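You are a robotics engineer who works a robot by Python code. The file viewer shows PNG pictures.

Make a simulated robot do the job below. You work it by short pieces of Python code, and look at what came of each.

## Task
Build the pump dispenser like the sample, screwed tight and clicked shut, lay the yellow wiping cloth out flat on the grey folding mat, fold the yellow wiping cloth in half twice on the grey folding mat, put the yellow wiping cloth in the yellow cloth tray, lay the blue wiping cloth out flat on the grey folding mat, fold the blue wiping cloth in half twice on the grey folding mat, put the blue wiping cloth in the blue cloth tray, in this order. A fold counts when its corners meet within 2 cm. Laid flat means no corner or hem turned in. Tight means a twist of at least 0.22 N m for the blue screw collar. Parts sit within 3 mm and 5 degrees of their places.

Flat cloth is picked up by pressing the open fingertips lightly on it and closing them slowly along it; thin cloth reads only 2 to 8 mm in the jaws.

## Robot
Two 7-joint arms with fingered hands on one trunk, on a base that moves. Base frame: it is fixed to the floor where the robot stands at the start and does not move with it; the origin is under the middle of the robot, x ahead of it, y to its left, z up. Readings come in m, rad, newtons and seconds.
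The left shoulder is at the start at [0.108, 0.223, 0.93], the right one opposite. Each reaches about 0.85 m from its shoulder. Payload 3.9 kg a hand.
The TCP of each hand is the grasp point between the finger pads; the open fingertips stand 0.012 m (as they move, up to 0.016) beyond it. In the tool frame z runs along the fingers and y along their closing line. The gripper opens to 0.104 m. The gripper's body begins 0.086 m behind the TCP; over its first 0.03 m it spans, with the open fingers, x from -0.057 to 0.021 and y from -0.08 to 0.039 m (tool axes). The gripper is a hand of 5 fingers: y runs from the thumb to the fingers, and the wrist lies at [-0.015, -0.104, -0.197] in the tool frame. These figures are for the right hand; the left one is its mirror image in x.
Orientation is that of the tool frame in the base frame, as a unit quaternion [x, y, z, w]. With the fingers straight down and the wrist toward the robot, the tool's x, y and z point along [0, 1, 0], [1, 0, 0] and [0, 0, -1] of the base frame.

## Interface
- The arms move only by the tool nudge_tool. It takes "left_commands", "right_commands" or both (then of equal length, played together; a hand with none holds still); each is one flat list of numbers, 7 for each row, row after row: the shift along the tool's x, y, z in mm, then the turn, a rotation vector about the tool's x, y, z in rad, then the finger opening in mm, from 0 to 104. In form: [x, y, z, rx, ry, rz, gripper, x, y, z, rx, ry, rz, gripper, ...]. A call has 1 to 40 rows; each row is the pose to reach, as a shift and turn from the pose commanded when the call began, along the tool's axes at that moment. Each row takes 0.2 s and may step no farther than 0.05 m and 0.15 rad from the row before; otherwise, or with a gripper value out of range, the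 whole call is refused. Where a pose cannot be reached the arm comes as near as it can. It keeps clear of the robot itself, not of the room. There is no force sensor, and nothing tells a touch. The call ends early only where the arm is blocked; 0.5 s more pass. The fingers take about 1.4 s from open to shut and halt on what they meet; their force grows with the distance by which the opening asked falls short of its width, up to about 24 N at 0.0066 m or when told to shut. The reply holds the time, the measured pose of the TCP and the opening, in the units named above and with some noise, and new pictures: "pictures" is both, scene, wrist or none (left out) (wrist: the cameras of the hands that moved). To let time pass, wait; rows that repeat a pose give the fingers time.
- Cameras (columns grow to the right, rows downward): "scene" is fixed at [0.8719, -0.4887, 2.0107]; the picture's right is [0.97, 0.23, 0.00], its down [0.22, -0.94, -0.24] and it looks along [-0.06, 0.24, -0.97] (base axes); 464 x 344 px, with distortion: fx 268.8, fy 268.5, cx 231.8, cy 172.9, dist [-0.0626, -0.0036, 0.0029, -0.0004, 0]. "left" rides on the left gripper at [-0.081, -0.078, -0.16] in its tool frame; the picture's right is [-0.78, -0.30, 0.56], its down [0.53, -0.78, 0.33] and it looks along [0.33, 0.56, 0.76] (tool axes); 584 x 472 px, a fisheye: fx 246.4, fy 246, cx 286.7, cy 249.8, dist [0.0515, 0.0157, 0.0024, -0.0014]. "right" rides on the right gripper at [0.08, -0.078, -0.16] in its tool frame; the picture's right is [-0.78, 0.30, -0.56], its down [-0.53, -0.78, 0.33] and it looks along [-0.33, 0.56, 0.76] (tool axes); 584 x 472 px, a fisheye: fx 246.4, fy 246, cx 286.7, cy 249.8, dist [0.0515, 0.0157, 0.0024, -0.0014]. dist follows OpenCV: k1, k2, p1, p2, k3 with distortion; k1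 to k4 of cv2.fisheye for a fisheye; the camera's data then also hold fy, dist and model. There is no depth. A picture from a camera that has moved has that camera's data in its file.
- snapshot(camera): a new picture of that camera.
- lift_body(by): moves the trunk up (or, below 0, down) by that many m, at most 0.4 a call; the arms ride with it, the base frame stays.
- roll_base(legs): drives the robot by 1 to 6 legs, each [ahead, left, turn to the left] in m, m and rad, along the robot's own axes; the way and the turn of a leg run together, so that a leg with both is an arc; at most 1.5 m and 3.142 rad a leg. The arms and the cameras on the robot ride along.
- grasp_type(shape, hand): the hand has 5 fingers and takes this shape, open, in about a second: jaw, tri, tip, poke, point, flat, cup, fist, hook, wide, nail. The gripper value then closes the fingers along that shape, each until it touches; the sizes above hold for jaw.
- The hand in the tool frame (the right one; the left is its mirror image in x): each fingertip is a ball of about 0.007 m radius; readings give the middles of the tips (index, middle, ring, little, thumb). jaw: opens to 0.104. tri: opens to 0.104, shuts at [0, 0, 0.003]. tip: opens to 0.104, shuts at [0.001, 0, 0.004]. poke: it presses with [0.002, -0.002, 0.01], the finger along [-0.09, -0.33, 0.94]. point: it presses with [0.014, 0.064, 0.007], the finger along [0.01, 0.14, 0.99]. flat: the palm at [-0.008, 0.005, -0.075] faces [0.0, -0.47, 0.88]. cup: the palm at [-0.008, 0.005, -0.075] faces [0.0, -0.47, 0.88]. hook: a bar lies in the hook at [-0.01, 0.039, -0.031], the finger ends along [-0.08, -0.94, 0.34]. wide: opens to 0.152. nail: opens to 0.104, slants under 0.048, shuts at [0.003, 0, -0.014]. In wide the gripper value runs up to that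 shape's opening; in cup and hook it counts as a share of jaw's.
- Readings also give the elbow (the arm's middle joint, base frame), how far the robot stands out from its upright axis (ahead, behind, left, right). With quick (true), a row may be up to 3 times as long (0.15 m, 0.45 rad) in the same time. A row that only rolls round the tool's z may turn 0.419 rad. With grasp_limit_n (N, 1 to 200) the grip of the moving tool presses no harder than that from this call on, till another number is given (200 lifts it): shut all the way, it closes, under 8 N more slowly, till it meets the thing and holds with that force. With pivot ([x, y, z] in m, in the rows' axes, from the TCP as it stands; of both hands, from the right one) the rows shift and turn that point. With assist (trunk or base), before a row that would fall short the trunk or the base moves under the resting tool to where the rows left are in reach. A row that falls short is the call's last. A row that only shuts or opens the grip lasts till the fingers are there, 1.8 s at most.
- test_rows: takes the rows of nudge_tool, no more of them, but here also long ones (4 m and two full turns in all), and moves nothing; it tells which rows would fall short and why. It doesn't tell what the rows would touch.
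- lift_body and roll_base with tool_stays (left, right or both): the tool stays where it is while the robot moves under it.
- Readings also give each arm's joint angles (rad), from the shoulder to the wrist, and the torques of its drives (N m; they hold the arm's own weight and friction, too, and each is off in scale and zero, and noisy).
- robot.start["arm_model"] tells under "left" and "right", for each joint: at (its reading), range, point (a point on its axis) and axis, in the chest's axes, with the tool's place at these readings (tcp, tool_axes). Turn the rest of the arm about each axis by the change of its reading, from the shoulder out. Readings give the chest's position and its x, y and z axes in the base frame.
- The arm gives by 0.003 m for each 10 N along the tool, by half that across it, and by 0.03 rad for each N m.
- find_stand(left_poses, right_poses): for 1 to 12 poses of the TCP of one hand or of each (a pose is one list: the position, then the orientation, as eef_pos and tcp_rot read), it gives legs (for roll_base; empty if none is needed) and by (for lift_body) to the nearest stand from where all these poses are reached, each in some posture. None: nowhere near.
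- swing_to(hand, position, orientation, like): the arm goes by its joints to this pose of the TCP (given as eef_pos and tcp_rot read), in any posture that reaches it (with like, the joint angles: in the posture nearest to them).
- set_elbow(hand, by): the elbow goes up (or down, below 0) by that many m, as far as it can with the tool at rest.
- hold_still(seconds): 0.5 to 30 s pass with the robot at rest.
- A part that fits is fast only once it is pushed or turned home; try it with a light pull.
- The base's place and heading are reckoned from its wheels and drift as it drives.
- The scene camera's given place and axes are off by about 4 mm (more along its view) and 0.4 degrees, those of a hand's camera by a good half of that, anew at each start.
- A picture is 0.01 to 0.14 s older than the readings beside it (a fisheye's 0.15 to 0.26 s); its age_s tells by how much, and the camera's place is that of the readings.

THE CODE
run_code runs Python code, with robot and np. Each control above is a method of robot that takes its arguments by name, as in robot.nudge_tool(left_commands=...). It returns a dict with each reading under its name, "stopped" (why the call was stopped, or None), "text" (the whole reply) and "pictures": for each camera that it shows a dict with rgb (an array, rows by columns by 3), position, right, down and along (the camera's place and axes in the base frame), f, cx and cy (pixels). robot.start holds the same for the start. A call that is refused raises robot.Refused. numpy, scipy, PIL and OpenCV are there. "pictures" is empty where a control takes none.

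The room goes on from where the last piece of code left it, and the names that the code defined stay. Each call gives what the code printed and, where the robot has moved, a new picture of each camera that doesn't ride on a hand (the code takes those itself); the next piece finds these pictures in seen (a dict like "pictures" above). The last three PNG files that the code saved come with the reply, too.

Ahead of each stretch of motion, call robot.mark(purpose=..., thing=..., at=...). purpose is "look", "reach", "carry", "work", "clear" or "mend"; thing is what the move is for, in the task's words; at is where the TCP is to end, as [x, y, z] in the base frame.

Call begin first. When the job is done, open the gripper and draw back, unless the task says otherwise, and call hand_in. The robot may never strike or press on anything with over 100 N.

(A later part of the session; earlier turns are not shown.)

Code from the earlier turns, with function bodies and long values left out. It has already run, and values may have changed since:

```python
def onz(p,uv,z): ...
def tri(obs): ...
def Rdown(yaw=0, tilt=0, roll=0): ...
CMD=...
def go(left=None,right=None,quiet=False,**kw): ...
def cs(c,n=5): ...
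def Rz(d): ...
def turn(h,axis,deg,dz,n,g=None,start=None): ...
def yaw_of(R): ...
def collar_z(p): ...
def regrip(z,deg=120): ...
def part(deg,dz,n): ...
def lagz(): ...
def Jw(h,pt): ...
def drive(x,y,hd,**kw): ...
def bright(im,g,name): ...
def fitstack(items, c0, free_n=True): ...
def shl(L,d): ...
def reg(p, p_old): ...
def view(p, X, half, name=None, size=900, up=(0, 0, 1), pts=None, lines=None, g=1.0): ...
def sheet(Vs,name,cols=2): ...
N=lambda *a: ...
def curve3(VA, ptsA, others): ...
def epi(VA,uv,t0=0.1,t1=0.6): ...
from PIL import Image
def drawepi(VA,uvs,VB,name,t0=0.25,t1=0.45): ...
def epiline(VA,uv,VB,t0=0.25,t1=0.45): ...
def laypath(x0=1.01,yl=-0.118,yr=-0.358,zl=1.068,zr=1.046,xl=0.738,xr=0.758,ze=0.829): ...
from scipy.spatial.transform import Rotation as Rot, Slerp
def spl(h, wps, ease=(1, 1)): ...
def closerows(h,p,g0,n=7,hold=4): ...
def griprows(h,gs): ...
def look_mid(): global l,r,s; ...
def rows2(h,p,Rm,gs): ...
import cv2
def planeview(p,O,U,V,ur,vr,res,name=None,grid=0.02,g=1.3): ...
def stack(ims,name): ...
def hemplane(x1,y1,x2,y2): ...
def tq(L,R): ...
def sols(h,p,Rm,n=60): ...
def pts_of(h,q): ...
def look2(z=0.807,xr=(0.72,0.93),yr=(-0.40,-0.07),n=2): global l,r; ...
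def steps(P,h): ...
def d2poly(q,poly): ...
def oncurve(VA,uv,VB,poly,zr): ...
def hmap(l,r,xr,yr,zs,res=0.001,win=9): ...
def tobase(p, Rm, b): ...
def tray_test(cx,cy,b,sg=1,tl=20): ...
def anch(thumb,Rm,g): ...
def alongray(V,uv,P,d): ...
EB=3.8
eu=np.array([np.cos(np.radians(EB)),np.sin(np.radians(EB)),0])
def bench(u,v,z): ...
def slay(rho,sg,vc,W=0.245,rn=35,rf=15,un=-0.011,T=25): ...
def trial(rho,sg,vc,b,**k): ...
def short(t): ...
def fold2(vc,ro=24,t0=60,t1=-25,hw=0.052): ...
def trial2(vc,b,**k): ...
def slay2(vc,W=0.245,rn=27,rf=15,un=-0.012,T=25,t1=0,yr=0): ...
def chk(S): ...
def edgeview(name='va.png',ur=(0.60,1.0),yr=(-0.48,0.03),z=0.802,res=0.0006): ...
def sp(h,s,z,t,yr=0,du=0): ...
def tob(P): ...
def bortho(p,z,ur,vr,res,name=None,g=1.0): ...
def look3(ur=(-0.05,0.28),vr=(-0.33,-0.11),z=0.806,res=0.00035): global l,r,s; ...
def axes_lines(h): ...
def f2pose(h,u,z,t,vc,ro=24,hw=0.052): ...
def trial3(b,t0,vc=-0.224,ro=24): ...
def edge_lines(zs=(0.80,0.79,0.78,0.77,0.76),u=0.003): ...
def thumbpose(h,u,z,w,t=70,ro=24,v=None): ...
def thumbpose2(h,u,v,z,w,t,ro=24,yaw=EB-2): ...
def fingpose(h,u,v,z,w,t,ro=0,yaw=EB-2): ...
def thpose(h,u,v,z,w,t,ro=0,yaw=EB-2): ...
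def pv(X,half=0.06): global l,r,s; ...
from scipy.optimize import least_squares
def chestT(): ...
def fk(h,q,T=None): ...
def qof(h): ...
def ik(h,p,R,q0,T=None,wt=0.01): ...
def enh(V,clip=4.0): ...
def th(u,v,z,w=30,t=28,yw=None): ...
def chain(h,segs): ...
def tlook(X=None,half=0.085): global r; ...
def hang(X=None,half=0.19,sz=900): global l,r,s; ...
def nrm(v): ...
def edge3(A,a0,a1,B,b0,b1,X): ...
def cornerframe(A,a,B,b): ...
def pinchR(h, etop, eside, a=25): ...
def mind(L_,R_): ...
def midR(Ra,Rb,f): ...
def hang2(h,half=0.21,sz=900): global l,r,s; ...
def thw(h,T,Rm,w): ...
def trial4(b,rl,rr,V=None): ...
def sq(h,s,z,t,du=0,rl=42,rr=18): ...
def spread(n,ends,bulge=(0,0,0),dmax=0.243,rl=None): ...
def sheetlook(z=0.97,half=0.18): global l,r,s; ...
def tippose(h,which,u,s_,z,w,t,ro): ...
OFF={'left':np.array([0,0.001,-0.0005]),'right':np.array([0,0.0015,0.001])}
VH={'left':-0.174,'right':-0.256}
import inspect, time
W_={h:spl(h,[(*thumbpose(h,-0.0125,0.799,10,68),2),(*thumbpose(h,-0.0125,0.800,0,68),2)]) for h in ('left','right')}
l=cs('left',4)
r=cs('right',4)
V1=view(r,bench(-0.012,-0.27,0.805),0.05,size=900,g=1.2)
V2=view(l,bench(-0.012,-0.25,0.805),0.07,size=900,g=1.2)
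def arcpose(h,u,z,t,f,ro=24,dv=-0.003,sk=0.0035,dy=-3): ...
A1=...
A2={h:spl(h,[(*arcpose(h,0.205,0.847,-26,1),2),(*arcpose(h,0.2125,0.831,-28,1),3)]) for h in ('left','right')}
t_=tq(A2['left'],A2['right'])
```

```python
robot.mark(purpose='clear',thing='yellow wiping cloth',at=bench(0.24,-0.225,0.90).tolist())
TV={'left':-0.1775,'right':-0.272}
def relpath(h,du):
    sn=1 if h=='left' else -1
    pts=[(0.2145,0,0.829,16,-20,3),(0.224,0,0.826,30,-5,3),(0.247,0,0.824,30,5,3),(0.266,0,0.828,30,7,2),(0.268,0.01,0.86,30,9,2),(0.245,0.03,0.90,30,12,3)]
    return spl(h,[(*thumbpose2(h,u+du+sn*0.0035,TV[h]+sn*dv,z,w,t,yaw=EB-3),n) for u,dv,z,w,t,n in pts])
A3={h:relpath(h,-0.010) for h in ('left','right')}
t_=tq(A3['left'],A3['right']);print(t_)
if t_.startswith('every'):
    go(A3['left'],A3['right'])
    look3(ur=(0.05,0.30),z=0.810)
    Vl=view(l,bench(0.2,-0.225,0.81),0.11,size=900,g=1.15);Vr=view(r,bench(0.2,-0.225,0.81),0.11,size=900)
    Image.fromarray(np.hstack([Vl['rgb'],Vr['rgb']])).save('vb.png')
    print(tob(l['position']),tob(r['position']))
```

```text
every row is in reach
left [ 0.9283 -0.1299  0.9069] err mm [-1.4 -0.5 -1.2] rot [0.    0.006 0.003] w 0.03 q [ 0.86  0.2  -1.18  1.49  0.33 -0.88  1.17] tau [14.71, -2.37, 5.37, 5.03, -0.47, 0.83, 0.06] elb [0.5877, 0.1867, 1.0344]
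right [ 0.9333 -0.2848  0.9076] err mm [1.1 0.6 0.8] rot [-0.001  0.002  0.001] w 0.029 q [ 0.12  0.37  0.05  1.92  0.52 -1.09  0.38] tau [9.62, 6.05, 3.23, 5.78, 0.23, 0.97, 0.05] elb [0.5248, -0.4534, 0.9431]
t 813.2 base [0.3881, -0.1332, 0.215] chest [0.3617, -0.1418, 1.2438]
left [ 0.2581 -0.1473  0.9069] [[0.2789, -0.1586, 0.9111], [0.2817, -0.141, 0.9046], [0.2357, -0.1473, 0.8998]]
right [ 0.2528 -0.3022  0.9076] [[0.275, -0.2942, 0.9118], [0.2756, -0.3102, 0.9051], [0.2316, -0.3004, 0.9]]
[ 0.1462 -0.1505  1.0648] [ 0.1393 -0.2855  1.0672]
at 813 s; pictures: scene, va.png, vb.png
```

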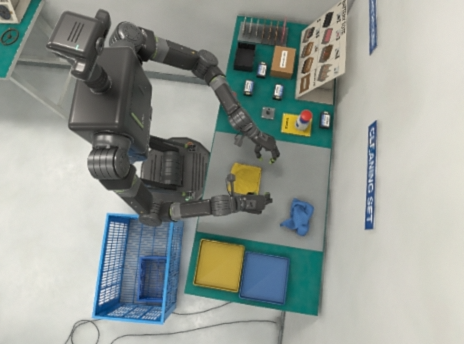

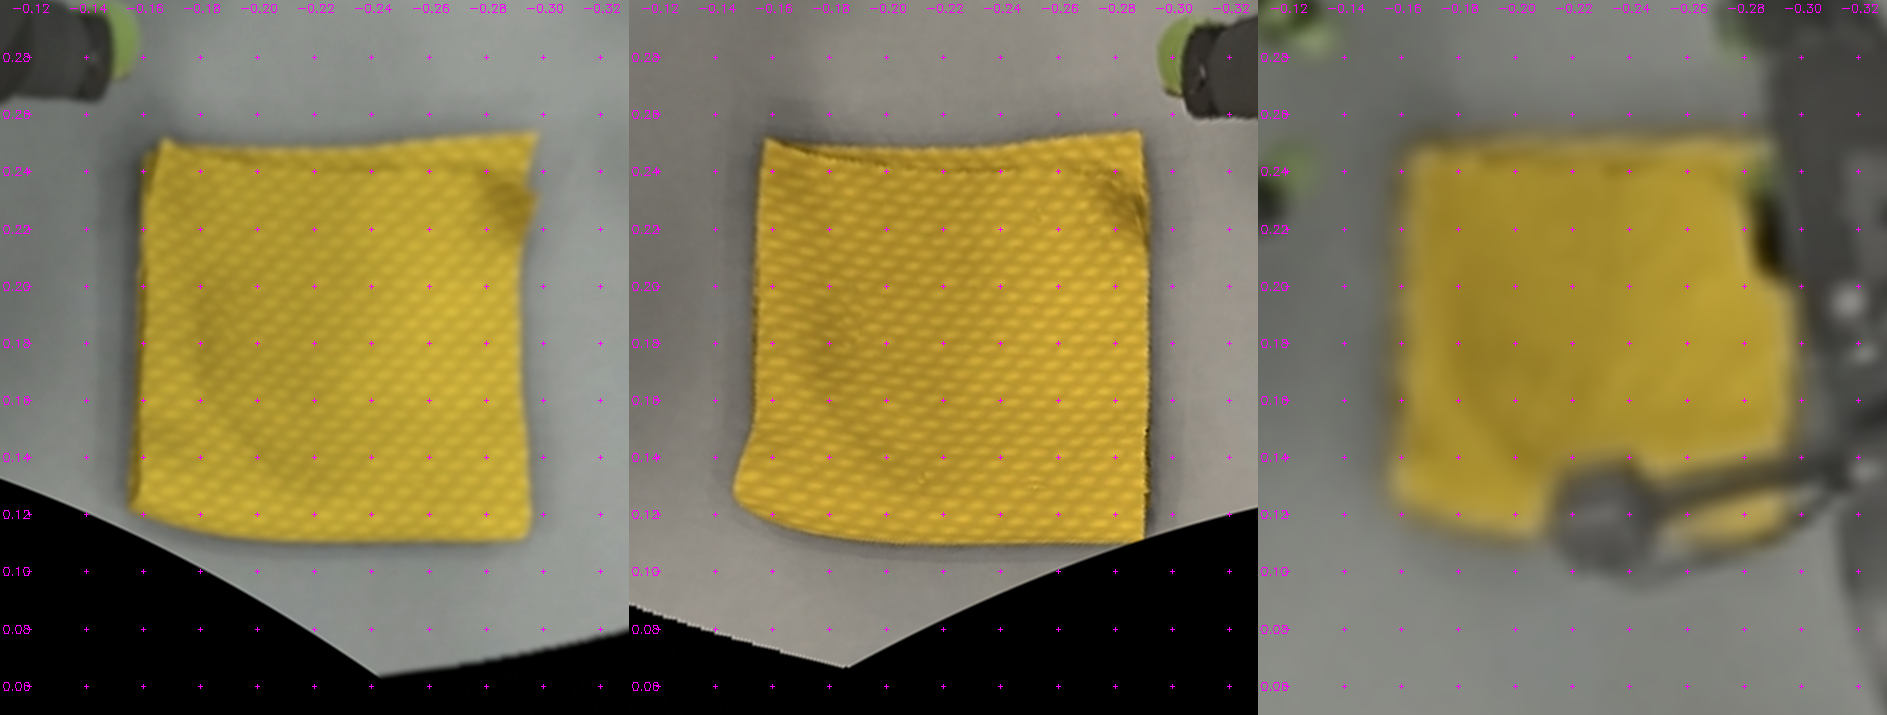

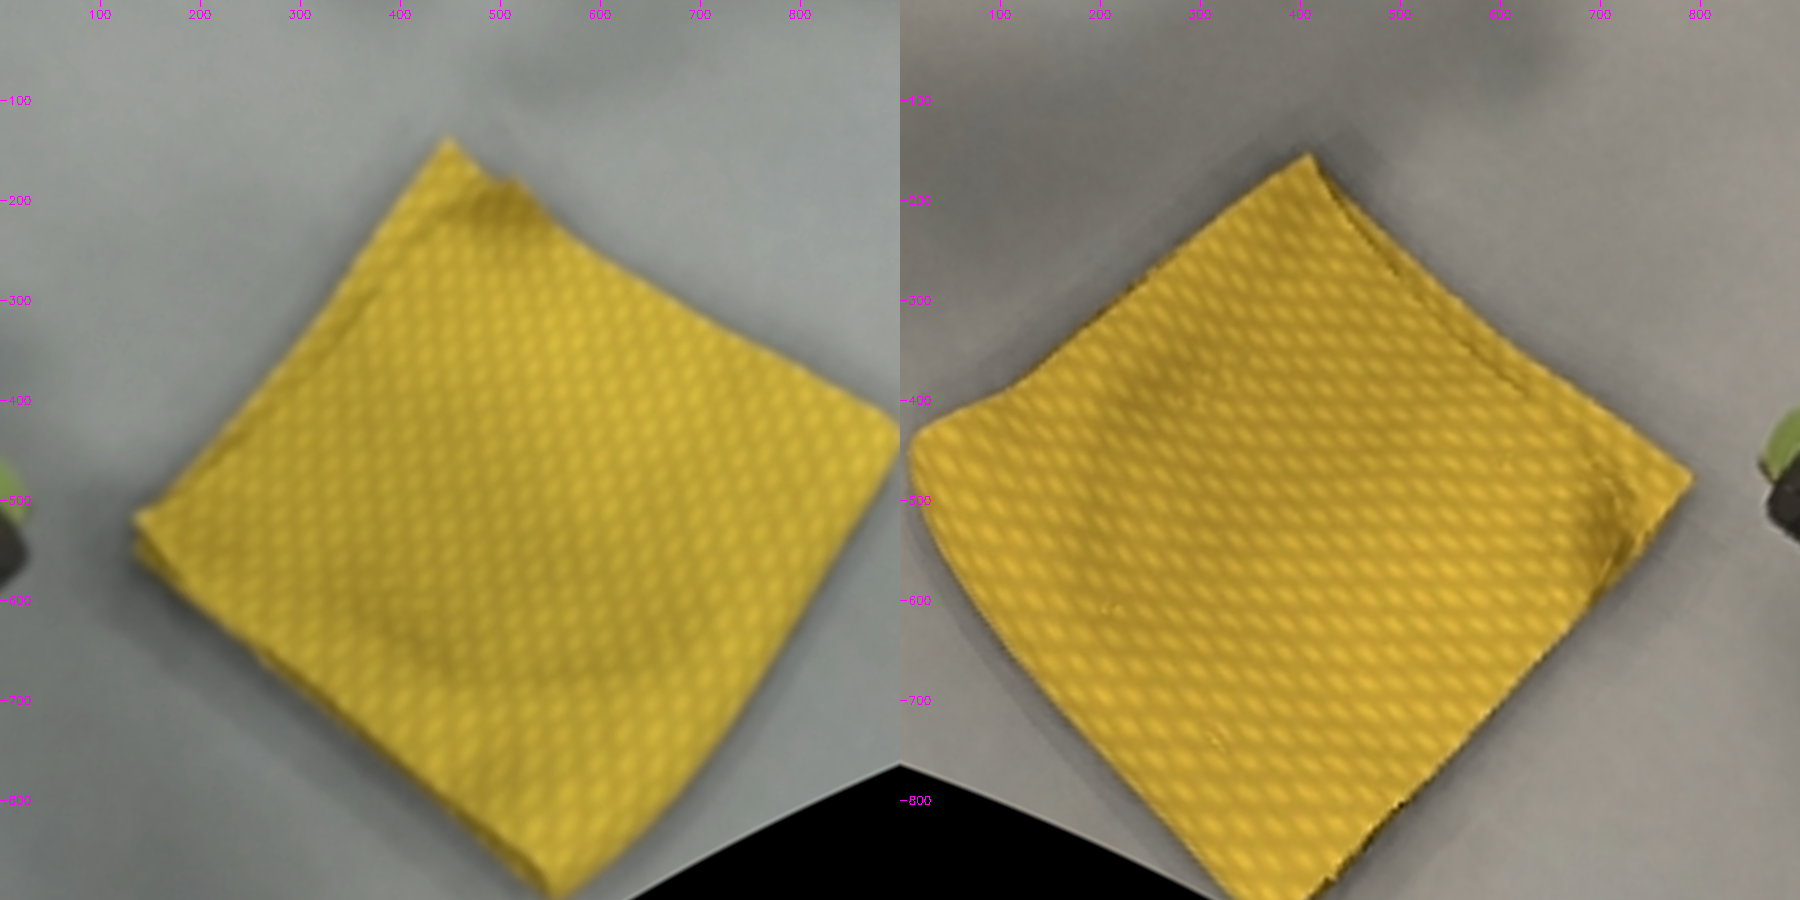

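```python
l=cs('left',10);r=cs('right',10)
C0=bench(0.24,-0.285,0.812)
Vl=view(l,C0,0.04,size=900,g=1.2,up=eu);Vr=view(r,C0,0.04,size=900,g=1.2,up=eu)
def enh2(im):
    g_=im.astype(float);b_=cv2.GaussianBlur(g_,(0,0),40);return np.clip(128+(g_-b_)*3.0,0,255).astype(np.uint8)
Image.fromarray(np.hstack([Vl['rgb'],Vr['rgb']])).save('vb.png')
Image.fromarray(np.hstack([enh2(Vl['rgb']),enh2(Vr['rgb'])])).save('vc.png')
```

```text
at 813 s; pictures: vb.png, vc.png
```

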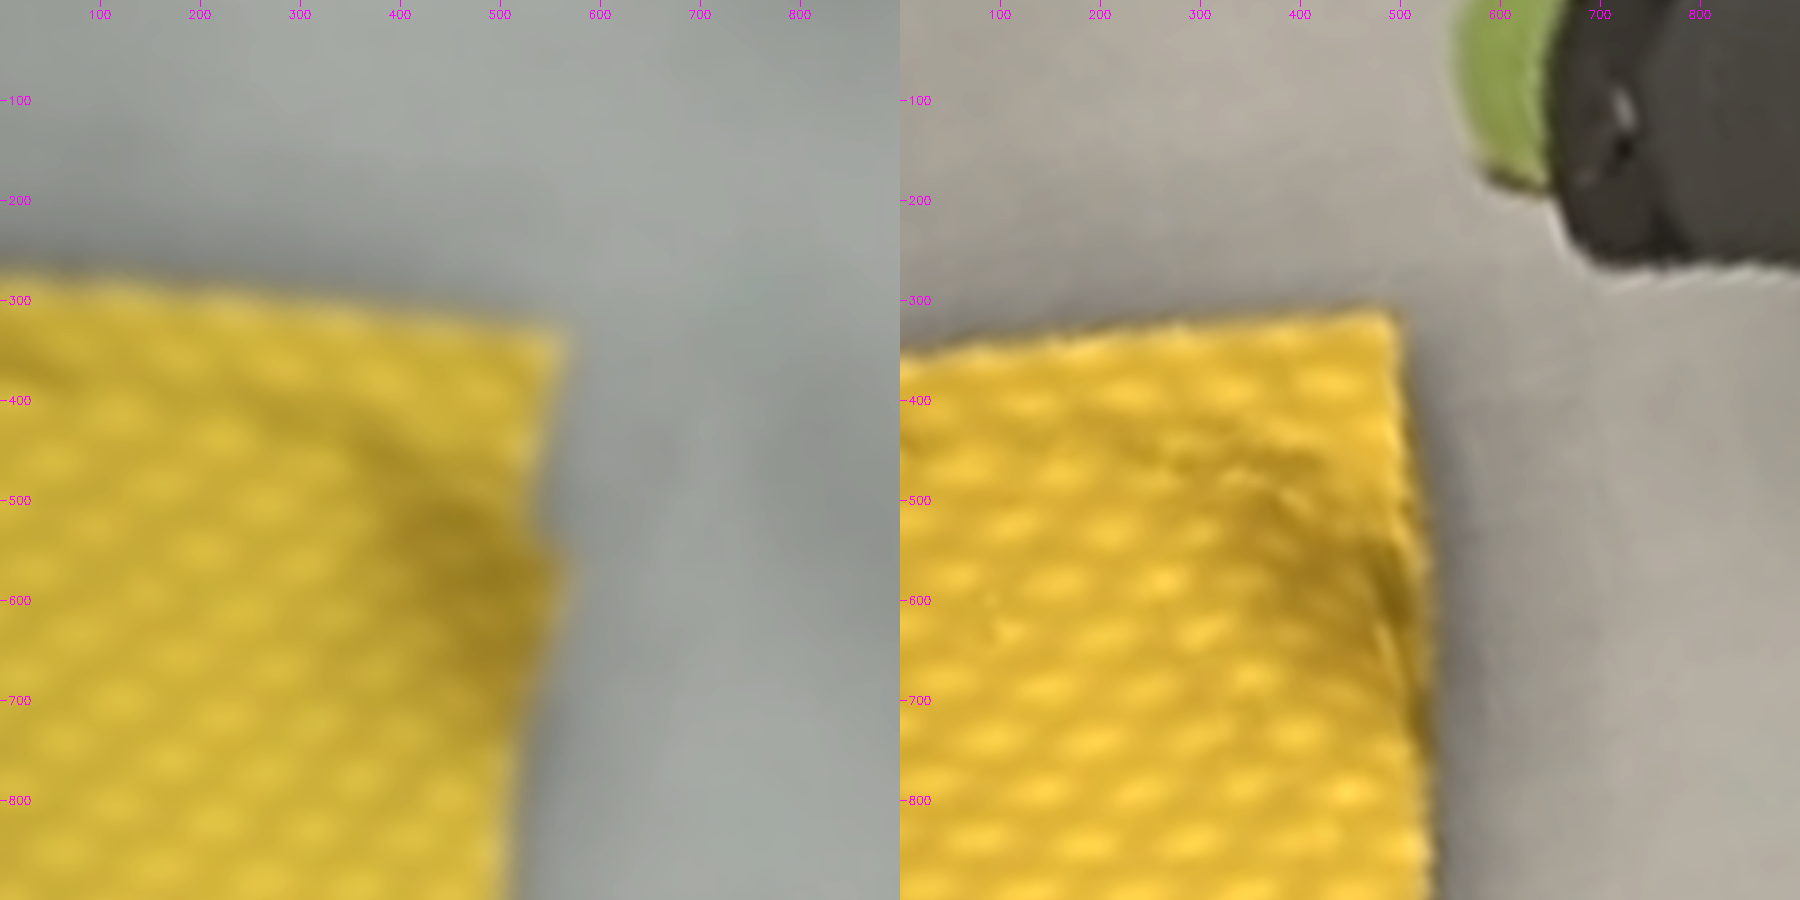

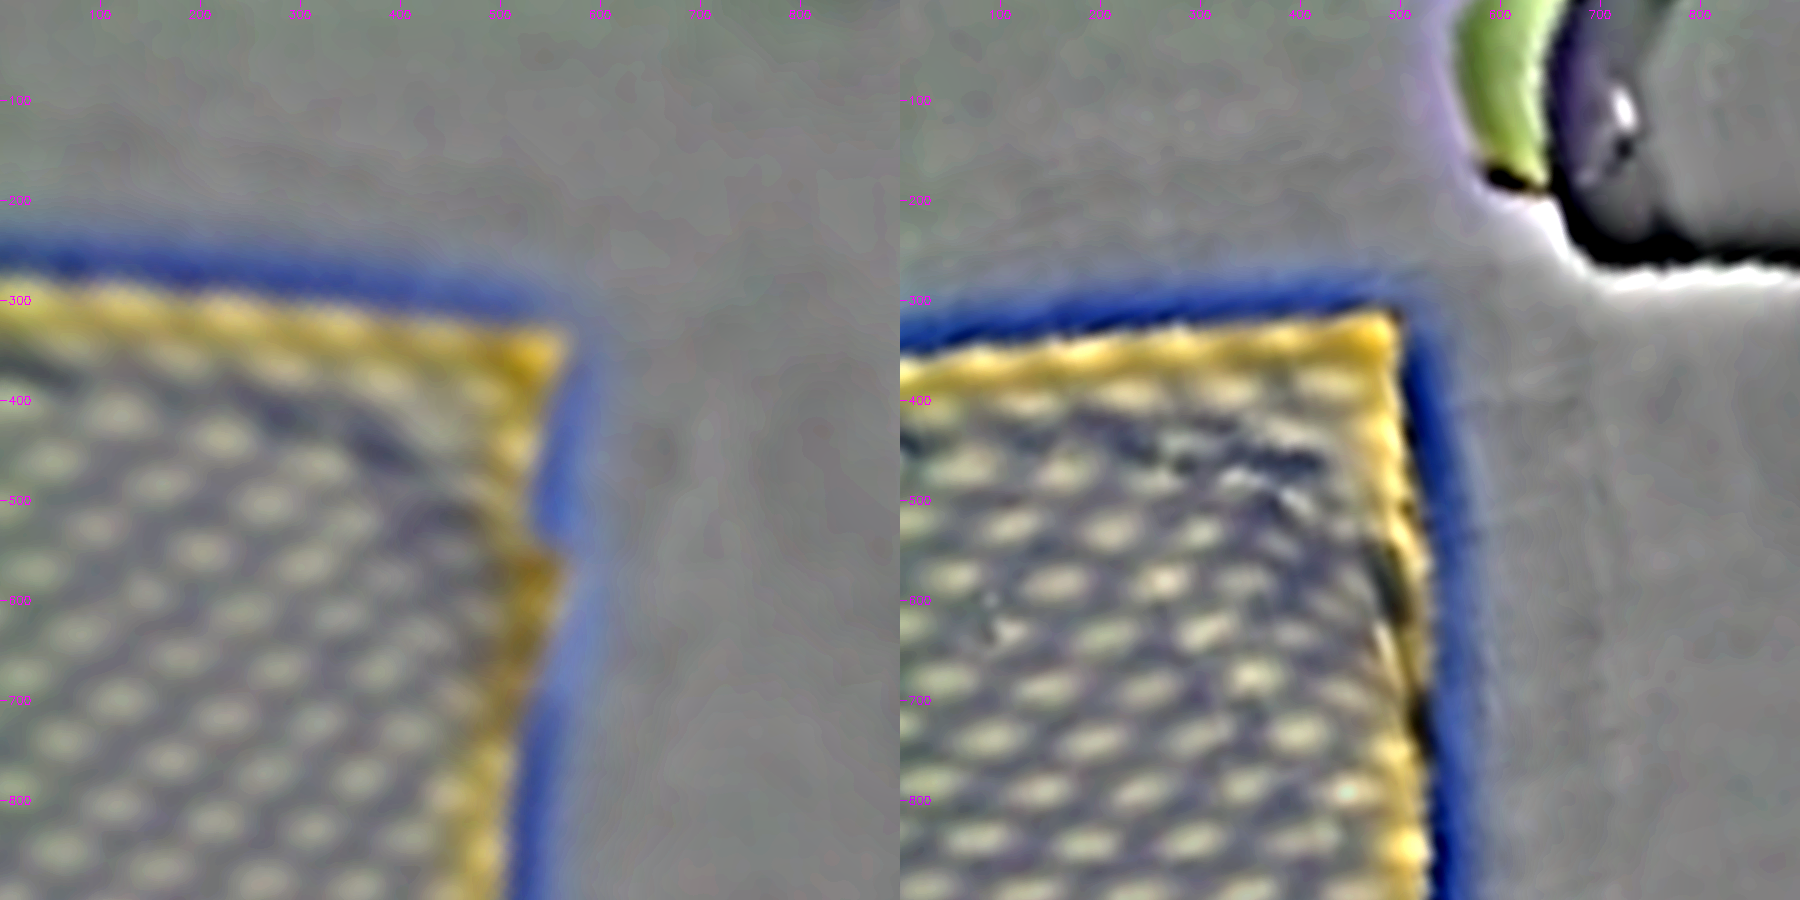

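```python
for a,b in [((572,337),(497,312)),((572,565),(465,590)),((572,565),(480,560)),((572,565),(440,560)),((572,565),(490,620))]:
    X,res=tri([(Vl,a),(Vr,b)]);print(a,b,np.round(tob(X),4),res)
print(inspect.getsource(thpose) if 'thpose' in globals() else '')
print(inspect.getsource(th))
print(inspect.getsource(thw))
```

```text
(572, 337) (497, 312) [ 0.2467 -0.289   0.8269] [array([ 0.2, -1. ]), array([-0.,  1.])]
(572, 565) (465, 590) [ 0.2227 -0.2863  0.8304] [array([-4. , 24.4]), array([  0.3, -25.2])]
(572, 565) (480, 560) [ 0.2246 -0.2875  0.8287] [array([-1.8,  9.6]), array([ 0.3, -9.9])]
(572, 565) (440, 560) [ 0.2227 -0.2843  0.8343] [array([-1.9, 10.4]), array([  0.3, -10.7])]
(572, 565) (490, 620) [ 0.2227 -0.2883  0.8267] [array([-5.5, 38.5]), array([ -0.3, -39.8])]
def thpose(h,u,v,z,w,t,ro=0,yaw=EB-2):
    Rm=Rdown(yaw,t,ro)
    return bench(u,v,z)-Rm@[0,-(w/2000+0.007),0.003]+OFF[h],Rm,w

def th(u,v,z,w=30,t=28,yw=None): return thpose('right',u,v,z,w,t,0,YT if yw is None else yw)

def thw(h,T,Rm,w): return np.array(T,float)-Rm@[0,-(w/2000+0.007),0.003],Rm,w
at 813 s; pictures: none, as the robot has not moved
```

```python
robot.mark(purpose='work',thing='yellow wiping cloth',at=bench(0.22,-0.275,0.825).tolist())
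YW=EB-18
def fp(u,v,z,w=30,t=-20,ro=0,yw=YW):  # v,u of the middle fingertip
    Rm=Rdown(yw,t,ro); return bench(u,v,z)-Rm@[-0.011,(w/2000+0.007),0.004]+OFF['right'],Rm,w
R_=spl('right',[(*fp(0.225,-0.290,0.872,t=-8,ro=10,yw=EB-12),3),(*fp(0.203,-0.280,0.834),4),(*fp(0.212,-0.282,0.8235),2),(*fp(0.226,-0.2855,0.8205),3),(*fp(0.233,-0.287,0.8135),3)])
R_+=[R_[-1]]*3
R_+=[list(fp(0.2335,-0.287,0.822)),list(fp(0.234,-0.287,0.84)),list(fp(0.236,-0.292,0.862,t=-16)),list(fp(0.242,-0.30,0.88,t=-11)),list(fp(0.25,-0.31,0.89,t=-6))]
L_=spl('left',[(bench(0.25,-0.085,0.91),Rdown(EB-3,10,-24),30,5)])
t_=tq(L_,R_);print(t_)
if t_.startswith('every'):
    go(L_,R_)
    l=cs('left',8);r=cs('right',8)
    Vl=view(l,C0,0.04,size=900,g=1.2,up=eu);Vr=view(r,C0,0.04,size=900,g=1.2,up=eu)
    Image.fromarray(np.hstack([Vl['rgb'],Vr['rgb']])).save('vb.png')
    look3(ur=(0.05,0.30),z=0.812)
    print(tob(l['position']),tob(r['position']))
```

```text
every row is in reach
Traceback (most recent call last):
  File "code360", line 11, in <module>
    go(L_,R_)
    ~~^^^^^^^
  File "code8", line 38, in go
    r=upd(robot.nudge_tool(**{h+'_commands':rows(h,v[i:i+40]) for h,v in d.items()},**kw))
          ~~~~~~~~~~~~~~~~^^^^^^^^^^^^^^^^^^^^^^^^^^^^^^^^^^^^^^^^^^^^^^^^^^^^^^^^^^^^^^^
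Refused: row 1 steps farther than a row can; nothing moved
at 813 s; pictures: scene
```

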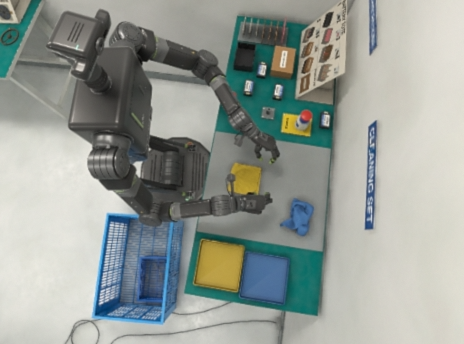

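```python
def chk(P,h):
    if not P: return True
    p,R,_=CMD[h];m=[0,0]
    for q in P:
        m[0]=max(m[0],np.linalg.norm(q[0]-p));m[1]=max(m[1],Rot.from_matrix(q[1]@R.T).magnitude());p,R=q[0],q[1]
    if m[0]>0.05 or m[1]>0.15: print('too long',h,m)
    return m[0]<=0.05 and m[1]<=0.15
def run(L_=None,R_=None,**kw):
    if not (chk(L_,'left') and chk(R_,'right')): return False
    t_=tq(L_,R_)
    if not t_.startswith('every'): print(t_);return False
    r_=go(L_,R_,**kw);return not r_['stopped']
R_=spl('right',[(*fp(0.225,-0.290,0.872,t=-6,ro=10,yw=EB-11),4),(*fp(0.203,-0.280,0.834),4),(*fp(0.212,-0.282,0.8235),2),(*fp(0.226,-0.2855,0.8205),3),(*fp(0.233,-0.287,0.8135),3)])
R_+=[R_[-1]]*3
R_+=[list(fp(0.2335,-0.287,0.822)),list(fp(0.234,-0.287,0.84)),list(fp(0.236,-0.292,0.862,t=-16)),list(fp(0.242,-0.30,0.88,t=-11)),list(fp(0.25,-0.31,0.89,t=-6))]
if run(L_,R_):
    l=cs('left',8);r=cs('right',8)
    Vl=view(l,C0,0.04,size=900,g=1.2,up=eu);Vr=view(r,C0,0.04,size=900,g=1.2,up=eu)
    Image.fromarray(np.hstack([Vl['rgb'],Vr['rgb']])).save('vb.png')
    look3(ur=(0.05,0.30),z=0.812)
    print(tob(l['position']),tob(r['position']))
```

```text
left [ 0.9155 -0.0691  0.9082] err mm [-0.6 -0.9 -1.8] rot [-0.003  0.002  0.005] w 0.03 q [ 0.86  0.37 -1.16  1.6   0.46 -0.86  1.12] tau [14.58, 0.3, 6.34, 4.61, -0.41, 0.89, 0.07] elb [0.5662, 0.237, 1.0455]
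right [ 0.9119 -0.2765  0.8957] err mm [-0.2 -1.2 -0.1] rot [ 0.002 -0.004  0.001] w 0.029 q [ 0.38  0.27 -0.22  1.85  0.01 -1.73  0.66] tau [11.48, 3.8, 3.13, 5.86, -0.3, 0.56, 0.06] elb [0.5982, -0.4046, 0.9546]
t 819.4 base [0.3881, -0.1332, 0.215] chest [0.3629, -0.1404, 1.2434]
left [ 0.2494 -0.0858  0.9082] [[0.2703, -0.0971, 0.9117], [0.2728, -0.0795, 0.9052], [0.2267, -0.0859, 0.9018]]
right [ 0.232  -0.2925  0.8957] [[0.2551, -0.2914, 0.8895], [0.2498, -0.3078, 0.8897], [0.2103, -0.2861, 0.8949]]
[ 0.1427 -0.0871  1.0708] [ 0.1991 -0.1948  1.0623]
at 819 s; pictures: scene, vb.png, va.png
```

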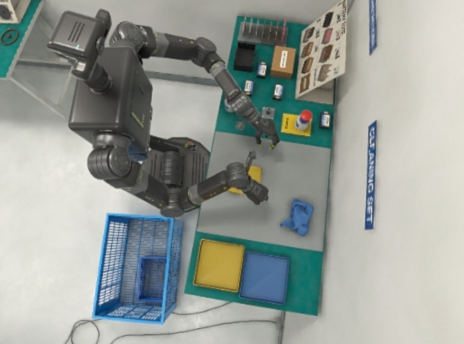

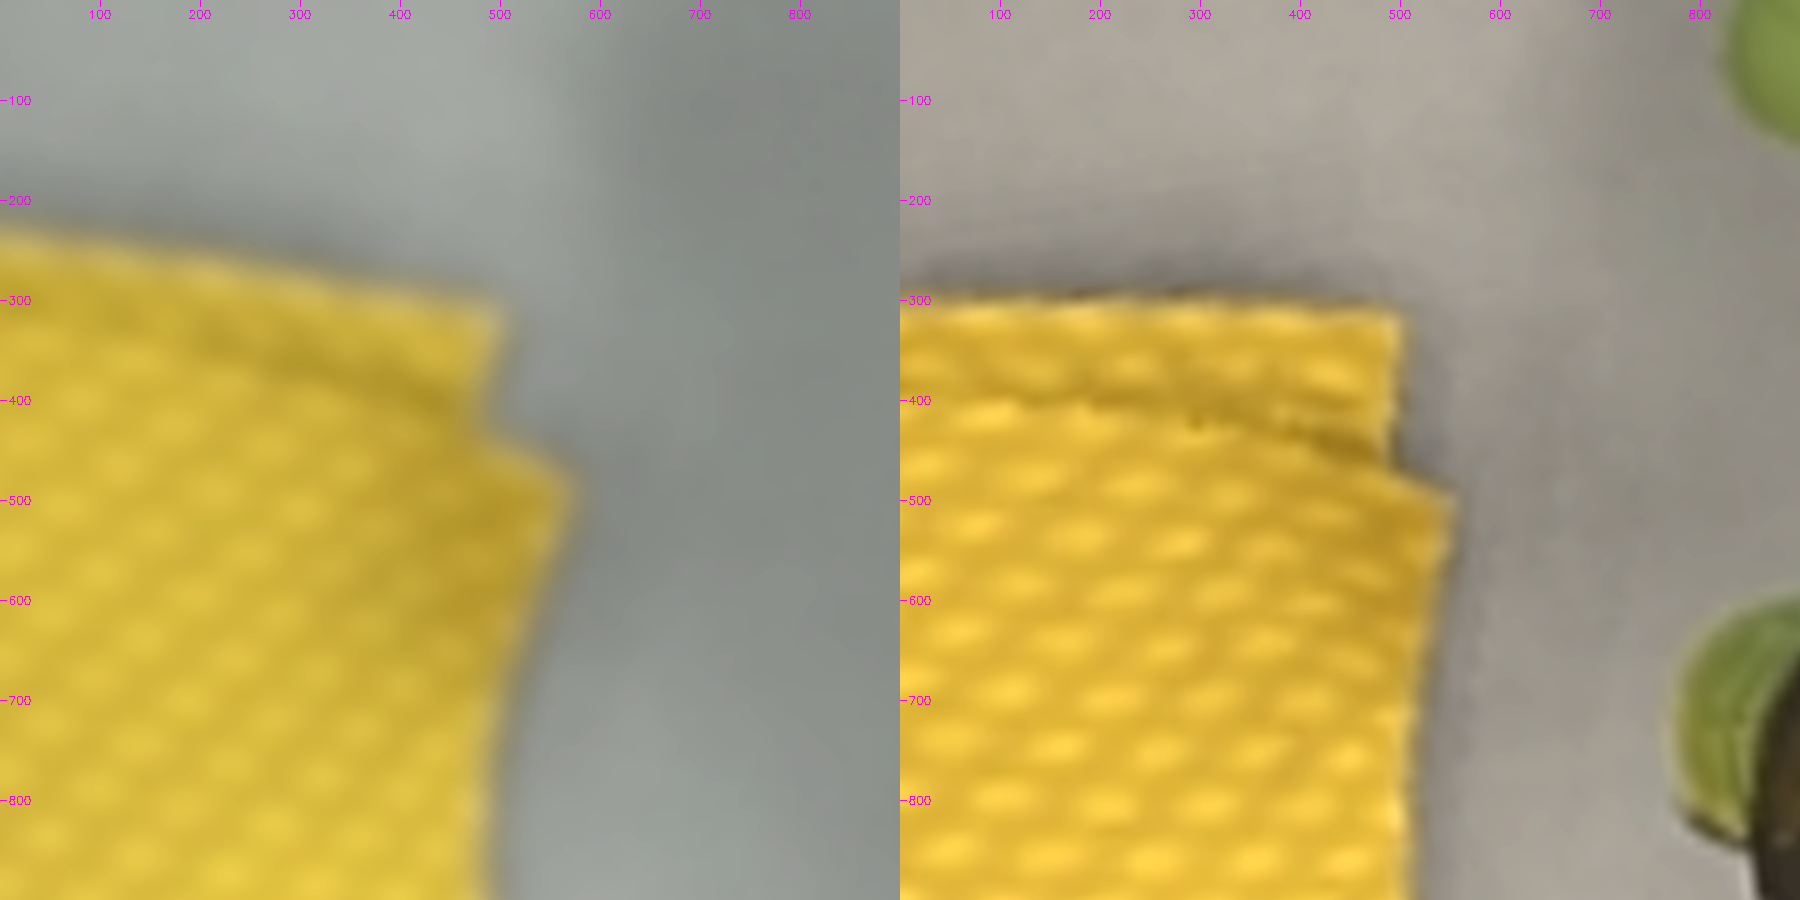

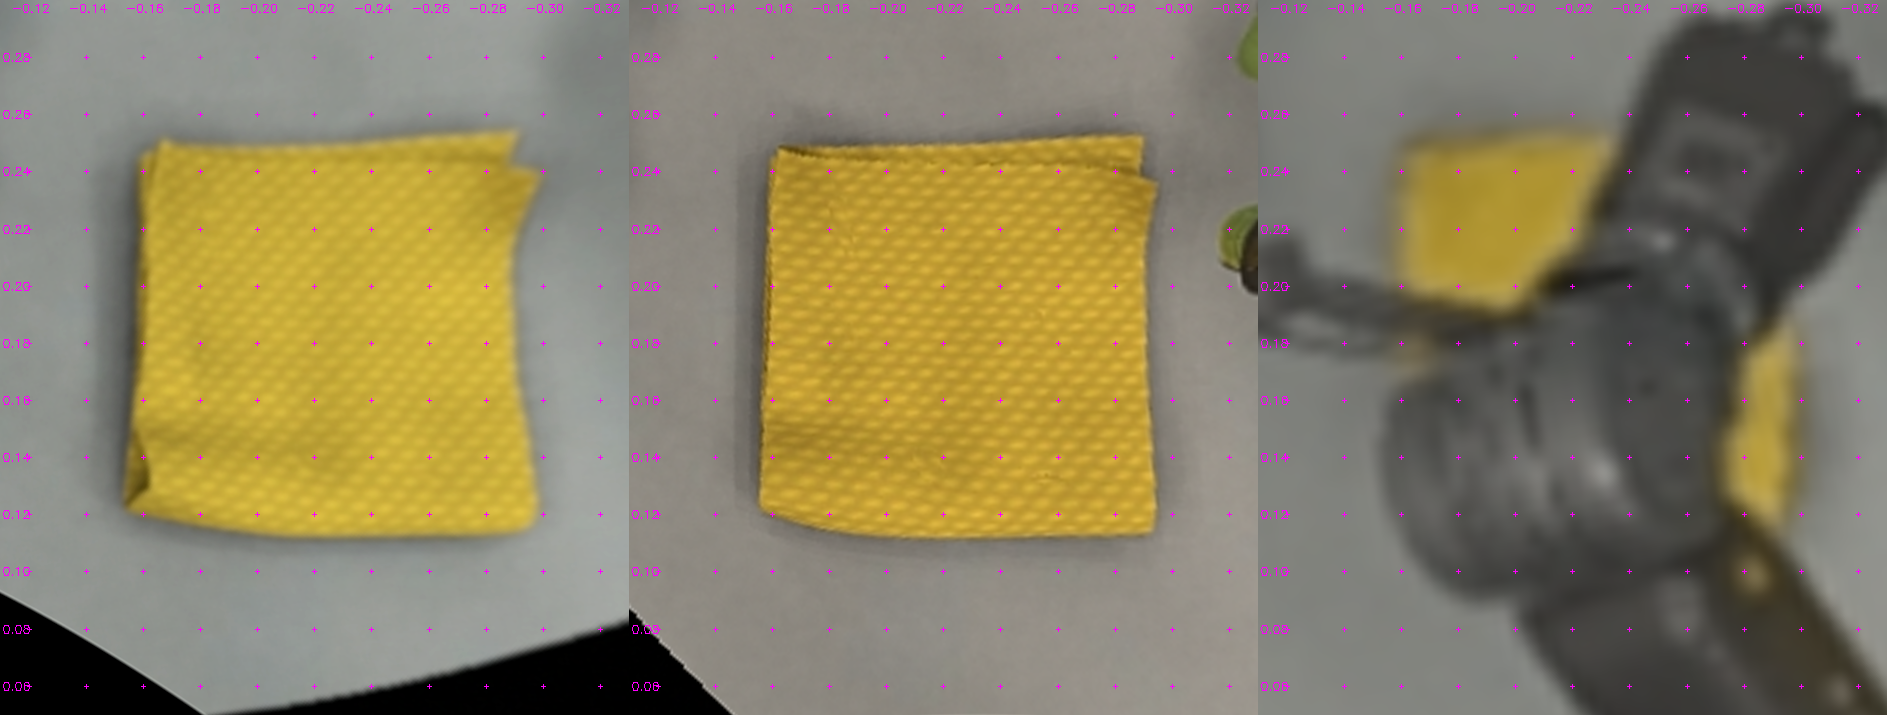

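```python
for a,b in [((510,310),(503,313)),((580,487),(560,497))]:
    X,res=tri([(Vl,a),(Vr,b)]);print(a,b,np.round(tob(X),4),res)
    for z in (0.808,0.812,0.816,0.82): print('  ',z,np.round(tob(onz(Vl,a,z)),4),np.round(tob(onz(Vr,b,z)),4))
```

```text
(510, 310) (503, 313) [ 0.252  -0.2879  0.8172] [array([1.5, 3.9]), array([-1.8, -3.8])]
   0.808 [ 0.2563 -0.295   0.808 ] [ 0.2536 -0.2916  0.808 ]
   0.812 [ 0.2545 -0.2919  0.812 ] [ 0.2528 -0.2901  0.812 ]
   0.816 [ 0.2528 -0.2887  0.816 ] [ 0.2519 -0.2886  0.816 ]
   0.82 [ 0.2511 -0.2855  0.82  ] [ 0.251 -0.287  0.82 ]
(580, 487) (560, 497) [ 0.2348 -0.2909  0.8231] [array([1.2, 2.6]), array([-1.3, -2.5])]
   0.808 [ 0.2407 -0.3032  0.808 ] [ 0.2369 -0.2971  0.808 ]
   0.812 [ 0.2392 -0.2999  0.812 ] [ 0.2363 -0.2955  0.812 ]
   0.816 [ 0.2377 -0.2966  0.816 ] [ 0.2357 -0.2939  0.816 ]
   0.82 [ 0.2362 -0.2933  0.82  ] [ 0.2351 -0.2923  0.82  ]
at 819 s; pictures: none, as the robot has not moved
```

```python
HP=np.array([[0,0,0.003,0.012],[0,0.022,0.004,0.01],[0,-0.022,0.003,0.01],[-0.04,0.02,-0.03,0.015],[-0.02,0.025,-0.075,0.035],[-0.017,-0.025,-0.11,0.045],[0.005,-0.045,-0.065,0.022],[-0.015,-0.07,-0.16,0.045],[-0.015,-0.104,-0.197,0.05],[0.08,-0.078,-0.16,0.025]])
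def handpts(h,p,Rm):
    m=np.array([1,1,1.]) if h=='right' else np.array([-1,1,1.]);return p+(HP[:,:3]*m)@Rm.T,HP[:,3]
def lookfind(h,X,bear,elev,dist,zmin=0.85,q0=None,wq=0.03,T=None,ang=35):
    q0=qof(h) if q0 is None else q0;m=np.array([1,1,1.]) if h=='right' else np.array([-1,1,1.])
    b_=np.radians(bear+EB);e_=np.radians(elev);Cw=X+dist*np.array([np.cos(b_)*np.cos(e_),np.sin(b_)*np.cos(e_),np.sin(e_)])
    rg=np.array(robot.start['arm_model'][h]['range'])
    def f(q):
        p,Rm,P=fk(h,q,T);c=p+Rm@(np.array([0.08,-0.078,-0.16])*m);d=X-c;d/=np.linalg.norm(d)
        a=np.degrees(np.arccos(d@(Rm@(np.array([-0.33,0.56,0.76])*m))/1.0001));Q,rr=handpts(h,p,Rm)
        t=np.clip((Q[:-1]-c)@d,0,dist);occ=np.linalg.norm(Q[:-1]-c-t[:,None]*d,axis=1)-rr[:-1]
        return np.r_[(c-Cw)*10,max(0,a-ang)*0.03,np.maximum(0,zmin-(Q[:,2]-rr))*40,np.maximum(0,0.015-occ)*30,max(0,0.90-P[3][2])*10,wq*(q-q0)]
    o=least_squares(f,np.clip(q0,rg[:,0]+0.1,rg[:,1]-0.1),bounds=(rg[:,0]+0.08,rg[:,1]-0.08));p,Rm,P=fk(h,o.x,T)
    print('res',np.round(np.linalg.norm(o.fun[:-7]),3),'q',np.round(o.x,2),'tcp',np.round(tob(p),3),'turn',np.round(np.degrees(Rot.from_matrix(Rm@CMD[h][1].T).magnitude())),'z',np.round(Rm[:,2],2),'y',np.round(Rm[:,1],2),'elb',np.round(P[3],2),'wr',np.round(tob(P[5]),3))
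    return p,Rm,o.x
C1=bench(0.24,-0.288,0.812)
sol={}
for bear in (-110,-90,-70):
    for el in (22,30):
        print(bear,el,end=' ');sol[bear,el]=lookfind('right',C1,bear,el,0.15,ang=42)
```

```text
-110 22 res 0.066 q [ 0.6   0.92 -1.06  1.55 -0.73 -0.23 -0.25] tcp [ 0.358 -0.323  0.912] turn 153.0 z [ 1.   -0.01  0.06] y [ 0.04  0.85 -0.53] elb [ 0.63 -0.57  1.07] wr [ 0.151 -0.388  0.967]
-110 30 res 0.002 q [ 0.66  0.93 -1.13  1.58 -0.7  -0.23 -0.31] tcp [ 0.353 -0.3    0.923] turn 158.0 z [0.99 0.07 0.09] y [-0.    0.82 -0.57] elb [ 0.63 -0.57  1.08] wr [ 0.15  -0.378  0.976]
-90 22 res 0.066 q [ 0.68  0.84 -1.08  1.37 -0.92  0.08 -0.28] tcp [ 0.374 -0.286  0.891] turn 170.0 z [0.96 0.26 0.06] y [-0.16  0.73 -0.67] elb [ 0.65 -0.54  1.07] wr [ 0.189 -0.392  0.96 ]
-90 30 res 0.002 q [ 0.72  0.86 -1.18  1.43 -0.98 -0.   -0.33] tcp [ 0.365 -0.269  0.902] turn 178.0 z [0.94 0.32 0.13] y [-0.12  0.65 -0.75] elb [ 0.65 -0.55  1.08] wr [ 0.179 -0.378  0.963]
-70 22 res 0.066 q [ 1.21 -0.21  2.12  1.2  -0.27 -1.93  1.27] tcp [ 0.316 -0.234  0.929] turn 160.0 z [0.58 0.67 0.47] y [-0.15  0.65 -0.75] elb [ 0.73 -0.23  1.12] wr [ 0.193 -0.42   0.922]
-70 30 res 0.001 q [ 1.22 -0.27  2.06  1.26 -0.3  -1.93  1.26] tcp [ 0.306 -0.22   0.926] turn 156.0 z [0.55 0.73 0.4 ] y [-0.18  0.58 -0.79] elb [ 0.72 -0.22  1.12] wr [ 0.191 -0.412  0.936]
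at 819 s; pictures: none, as the robot has not moved
```

```python
out=[]
q0=qof('right')
for yaw in (20,35,50,65,80):
  for t in (15,30,45,60):
    for ro in (-15,5,25):
      Rm=Rdown(EB+yaw,t,ro)
      for bear in (-120,-100,-80):
        for el in (25,33):
          b_=np.radians(bear+EB);e_=np.radians(el);dist=0.17
          Cw=C1+dist*np.array([np.cos(b_)*np.cos(e_),np.sin(b_)*np.cos(e_),np.sin(e_)]);p=Cw-Rm@[0.08,-0.078,-0.16]
          Q,rr=handpts('right',p,Rm);zm=(Q[:,2]-rr).min();d=(C1-Cw)/dist;a=np.degrees(np.arccos(d@(Rm@[-0.33,0.56,0.76])))
          tt=np.clip((Q[:-1]-Cw)@d,0,dist);occ=(np.linalg.norm(Q[:-1]-Cw-tt[:,None]*d,axis=1)-rr[:-1]).min()
          if zm>0.832 and a<52 and occ>0.005:
            q,e=ik('right',p,Rm,q0)
            out.append((yaw,t,ro,bear,el,round(zm,3),round(a),round(occ,3),round(e,3),np.round(tob(p),3).tolist(),np.round(q,2).tolist(),round(fk('right',q)[2][3][2],2)))
for o in out: print(o)
```

```text
(50, 45, -15, -120, 33, np.float64(0.837), 48, np.float64(0.05), np.float64(0.001), [0.356, -0.373, 0.865], [0.46, 0.82, -0.67, 1.09, -0.18, 0.51, 0.88], np.float64(1.04))
(50, 60, 5, -120, 33, np.float64(0.846), 45, np.float64(0.05), np.float64(0.001), [0.337, -0.313, 0.889], [0.62, 0.13, 0.84, 0.79, 1.33, -1.51, -1.78], np.float64(0.99))
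(65, 45, -15, -120, 33, np.float64(0.837), 38, np.float64(0.05), np.float64(0.001), [0.34, -0.326, 0.865], [0.59, 0.78, -0.81, 0.97, -0.3, 0.77, 0.96], np.float64(1.05))
(65, 60, -15, -120, 25, np.float64(0.841), 43, np.float64(0.05), np.float64(0.001), [0.336, -0.331, 0.884], [0.53, 0.67, -0.6, 0.8, -0.21, 1.03, 0.86], np.float64(1.02))
(65, 60, -15, -120, 33, np.float64(0.862), 49, np.float64(0.05), np.float64(0.001), [0.342, -0.321, 0.905], [0.53, 0.7, -0.61, 0.9, -0.2, 0.96, 0.89], np.float64(1.03))
(65, 60, 5, -120, 33, np.float64(0.846), 40, np.float64(0.048), np.float64(0.001), [0.306, -0.273, 0.889], [0.68, 0.16, 0.77, 0.65, 1.29, -1.69, -1.81], np.float64(1.0))
(65, 60, 5, -100, 33, np.float64(0.846), 48, np.float64(0.05), np.float64(0.066), [0.352, -0.29, 0.889], [0.91, 0.34, 0.82, 0.14, 1.16, -1.57, -2.03], np.float64(1.07))
(80, 45, -15, -120, 33, np.float64(0.837), 31, np.float64(0.05), np.float64(0.001), [0.312, -0.285, 0.865], [0.6, 0.17, 0.6, 0.86, 1.24, -1.58, -1.88], np.float64(0.99))
(80, 45, -15, -100, 33, np.float64(0.837), 41, np.float64(0.05), np.float64(0.006), [0.358, -0.301, 0.865], [0.91, 0.33, 0.69, 0.23, 1.08, -1.5, -2.16], np.float64(1.07))
(80, 60, -15, -120, 25, np.float64(0.841), 36, np.float64(0.05), np.float64(0.001), [0.307, -0.289, 0.884], [0.66, 0.17, 0.79, 0.66, 1.31, -1.71, -1.99], np.float64(1.0))
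(80, 60, -15, -120, 33, np.float64(0.862), 44, np.float64(0.05), np.float64(0.001), [0.312, -0.28, 0.905], [0.64, 0.65, -0.74, 0.77, -0.28, 1.2, 0.96], np.float64(1.04))
(80, 60, -15, -100, 25, np.float64(0.841), 46, np.float64(0.05), np.float64(0.074), [0.357, -0.308, 0.884], [0.9, 0.36, 0.84, 0.14, 1.17, -1.58, -2.22], np.float64(1.07))
(80, 60, -15, -100, 33, np.float64(0.862), 52, np.float64(0.05), np.float64(0.033), [0.359, -0.296, 0.905], [0.93, 0.35, 0.83, 0.15, 1.16, -1.59, -2.18], np.float64(1.07))
(80, 60, 5, -120, 33, np.float64(0.846), 39, np.float64(0.032), np.float64(0.001), [0.265, -0.243, 0.889], [0.73, 0.17, 0.7, 0.54, 1.24, -1.87, -1.84], np.float64(1.01))
(80, 60, 5, -100, 33, np.float64(0.846), 41, np.float64(0.05), np.float64(0.096), [0.312, -0.26, 0.889], [0.93, 0.31, 0.74, 0.13, 1.1, -1.74, -2.02], np.float64(1.07))
(80, 60, 5, -80, 33, np.float64(0.846), 51, np.float64(0.05), np.float64(0.233), [0.361, -0.26, 0.889], [0.97, 0.31, 0.71, 0.13, 1.12, -1.62, -2.0], np.float64(1.08))
at 819 s; pictures: none, as the robot has not moved
```

```python
from scipy.interpolate import CubicSpline
def dragpath(P0,hd0,way,ell=0.115,ds=0.002):
    # pinch path in (u,v); heading hd (deg, 0: nose toward -u, 90: nose toward -v); trailer model
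    W=np.array([P0]+way,float);T=np.r_[0,np.cumsum(np.linalg.norm(np.diff(W,axis=0),axis=1))]
    d0=np.array([-np.cos(np.radians(hd0+20)),-np.sin(np.radians(hd0+20))]);f=CubicSpline(T,W,bc_type=((1,d0),(1,np.array([0,-1.]))))
    ts=np.arange(0,T[-1]+1e-9,ds);P=f(ts);hd=[np.radians(hd0)]
    for a,b in zip(P,P[1:]):
        n=np.array([np.sin(hd[-1]),-np.cos(hd[-1])]);hd.append(hd[-1]+((b-a)@n)/ell)
    return ts,P,np.degrees(hd)
ts,P,hd=dragpath((0.127,-0.224),0,[(0.088,-0.27),(0.078,-0.34),(0.098,-0.44),(0.119,-0.54),(0.125,-0.668)])
for i in range(0,len(ts),15):
    c=P[i]+0.11*np.array([np.cos(np.radians(hd[i])),np.sin(np.radians(hd[i]))]);print(np.round(P[i],3),round(hd[i],1),'tail',np.round(c,3))
def simpath(b,poses,q0,dz=0):
    q=q0;Q=[];E=[];EL=[]
    for p,Rm in poses:
        p2,R2=tobase(p-np.array([0,0,dz]),Rm,b);q,e=ik('right',p2,R2,q);Q.append(q);E.append(e);EL.append(fk('right',q)[2][3][2]+dz)
    return np.array(Q),np.array(E),np.array(EL)
poses=[(bench(*P[i],0.862),Rdown(EB+hd[i],10)) for i in range(0,len(ts),12)]+[(bench(*P[-1],0.823),Rdown(EB+hd[-1],2))]
for b in [(0.44,-0.135,12),(0.47,-0.135,12),(0.50,-0.135,12),(0.47,-0.135,25),(0.50,-0.135,0)]:
    Q,E,EL=simpath(b,poses,qof('right'));print(b,'err',E.max().round(3),'\n  min',Q.min(0).round(2),'\n  max',Q.max(0).round(2),'\n  first',Q[0].round(2),'last',Q[-1].round(2),'elb',EL.min().round(2),'maxstep',np.abs(np.diff(Q,axis=0)).max().round(2))
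```

```text
[ 0.127 -0.224] 0.0 tail [ 0.237 -0.224]
[ 0.103 -0.242] 8.3 tail [ 0.212 -0.226]
[ 0.088 -0.27 ] 19.9 tail [ 0.192 -0.232]
[ 0.08  -0.299] 31.6 tail [ 0.174 -0.242]
[ 0.078 -0.329] 42.8 tail [ 0.158 -0.254]
[ 0.08  -0.359] 53.5 tail [ 0.145 -0.27 ]
[ 0.085 -0.388] 63.4 tail [ 0.134 -0.29 ]
[ 0.092 -0.418] 72.2 tail [ 0.126 -0.313]
[ 0.1   -0.447] 79.5 tail [ 0.12  -0.339]
[ 0.107 -0.476] 85.0 tail [ 0.116 -0.366]
[ 0.113 -0.505] 88.9 tail [ 0.115 -0.395]
[ 0.118 -0.535] 91.4 tail [ 0.116 -0.425]
[ 0.122 -0.565] 92.6 tail [ 0.117 -0.455]
[ 0.124 -0.595] 92.8 tail [ 0.118 -0.485]
[ 0.125 -0.625] 92.6 tail [ 0.12  -0.515]
[ 0.125 -0.655] 92.1 tail [ 0.121 -0.545]
(0.44, -0.135, 12) err 0.139 
  min [-1.14  0.38 -0.56  1.03 -0.34 -1.41  0.57] 
  max [-0.14  1.93  0.11  2.44  0.22  1.31  0.97] 
  first [-0.14  0.38 -0.56  2.32 -0.34 -1.41  0.8 ] last [-1.14  1.86 -0.    1.13 -0.07  1.08  0.59] elb 0.94 maxstep 0.27
(0.47, -0.135, 12) err 0.002 
  min [-1.14  0.4  -0.62  0.92 -0.42 -1.7  -2.16] 
  max [-0.07  1.42  0.39  2.5   2.2  -0.23  1.01] 
  first [-0.2   0.4  -0.62  2.38 -0.42 -1.42  0.84] last [-0.11  1.23 -0.1   0.98  2.   -1.54 -2.14] elb 0.94 maxstep 1.06
(0.5, -0.135, 12) err 0.215 
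  min [-1.14  0.43 -0.73  1.36 -2.37 -1.44  0.89] 
  max [-0.27  2.45 -0.47  2.5  -0.3  -0.28  2.99] 
  first [-0.27  0.43 -0.68  2.43 -0.51 -1.44  0.89] last [-1.14  2.16 -0.63  1.41 -2.37 -1.07  2.99] elb 0.95 maxstep 0.73
(0.47, -0.135, 25) err 0.158 
  min [-1.14  0.45 -0.89  1.24 -2.32 -1.45  0.99] 
  max [-0.43  2.23 -0.2   2.5  -0.47 -0.81  2.99] 
  first [-0.43  0.45 -0.47  2.48 -0.52 -1.43  0.99] last [-1.14  1.95 -0.8   1.29 -2.32 -1.21  2.99] elb 0.96 maxstep 0.59
(0.5, -0.135, 0) err 0.001 
  min [-0.18  0.35 -0.89  0.88 -0.41 -1.73 -2.13] 
  max [ 0.54  1.44 -0.63  2.47  2.16 -0.32  0.76] 
  first [-0.12  0.35 -0.78  2.34 -0.41 -1.4   0.76] last [ 0.49  1.14 -0.69  0.95  1.95 -1.57 -2.12] elb 0.93 maxstep 0.78
at 819 s; pictures: none, as the robot has not moved
```

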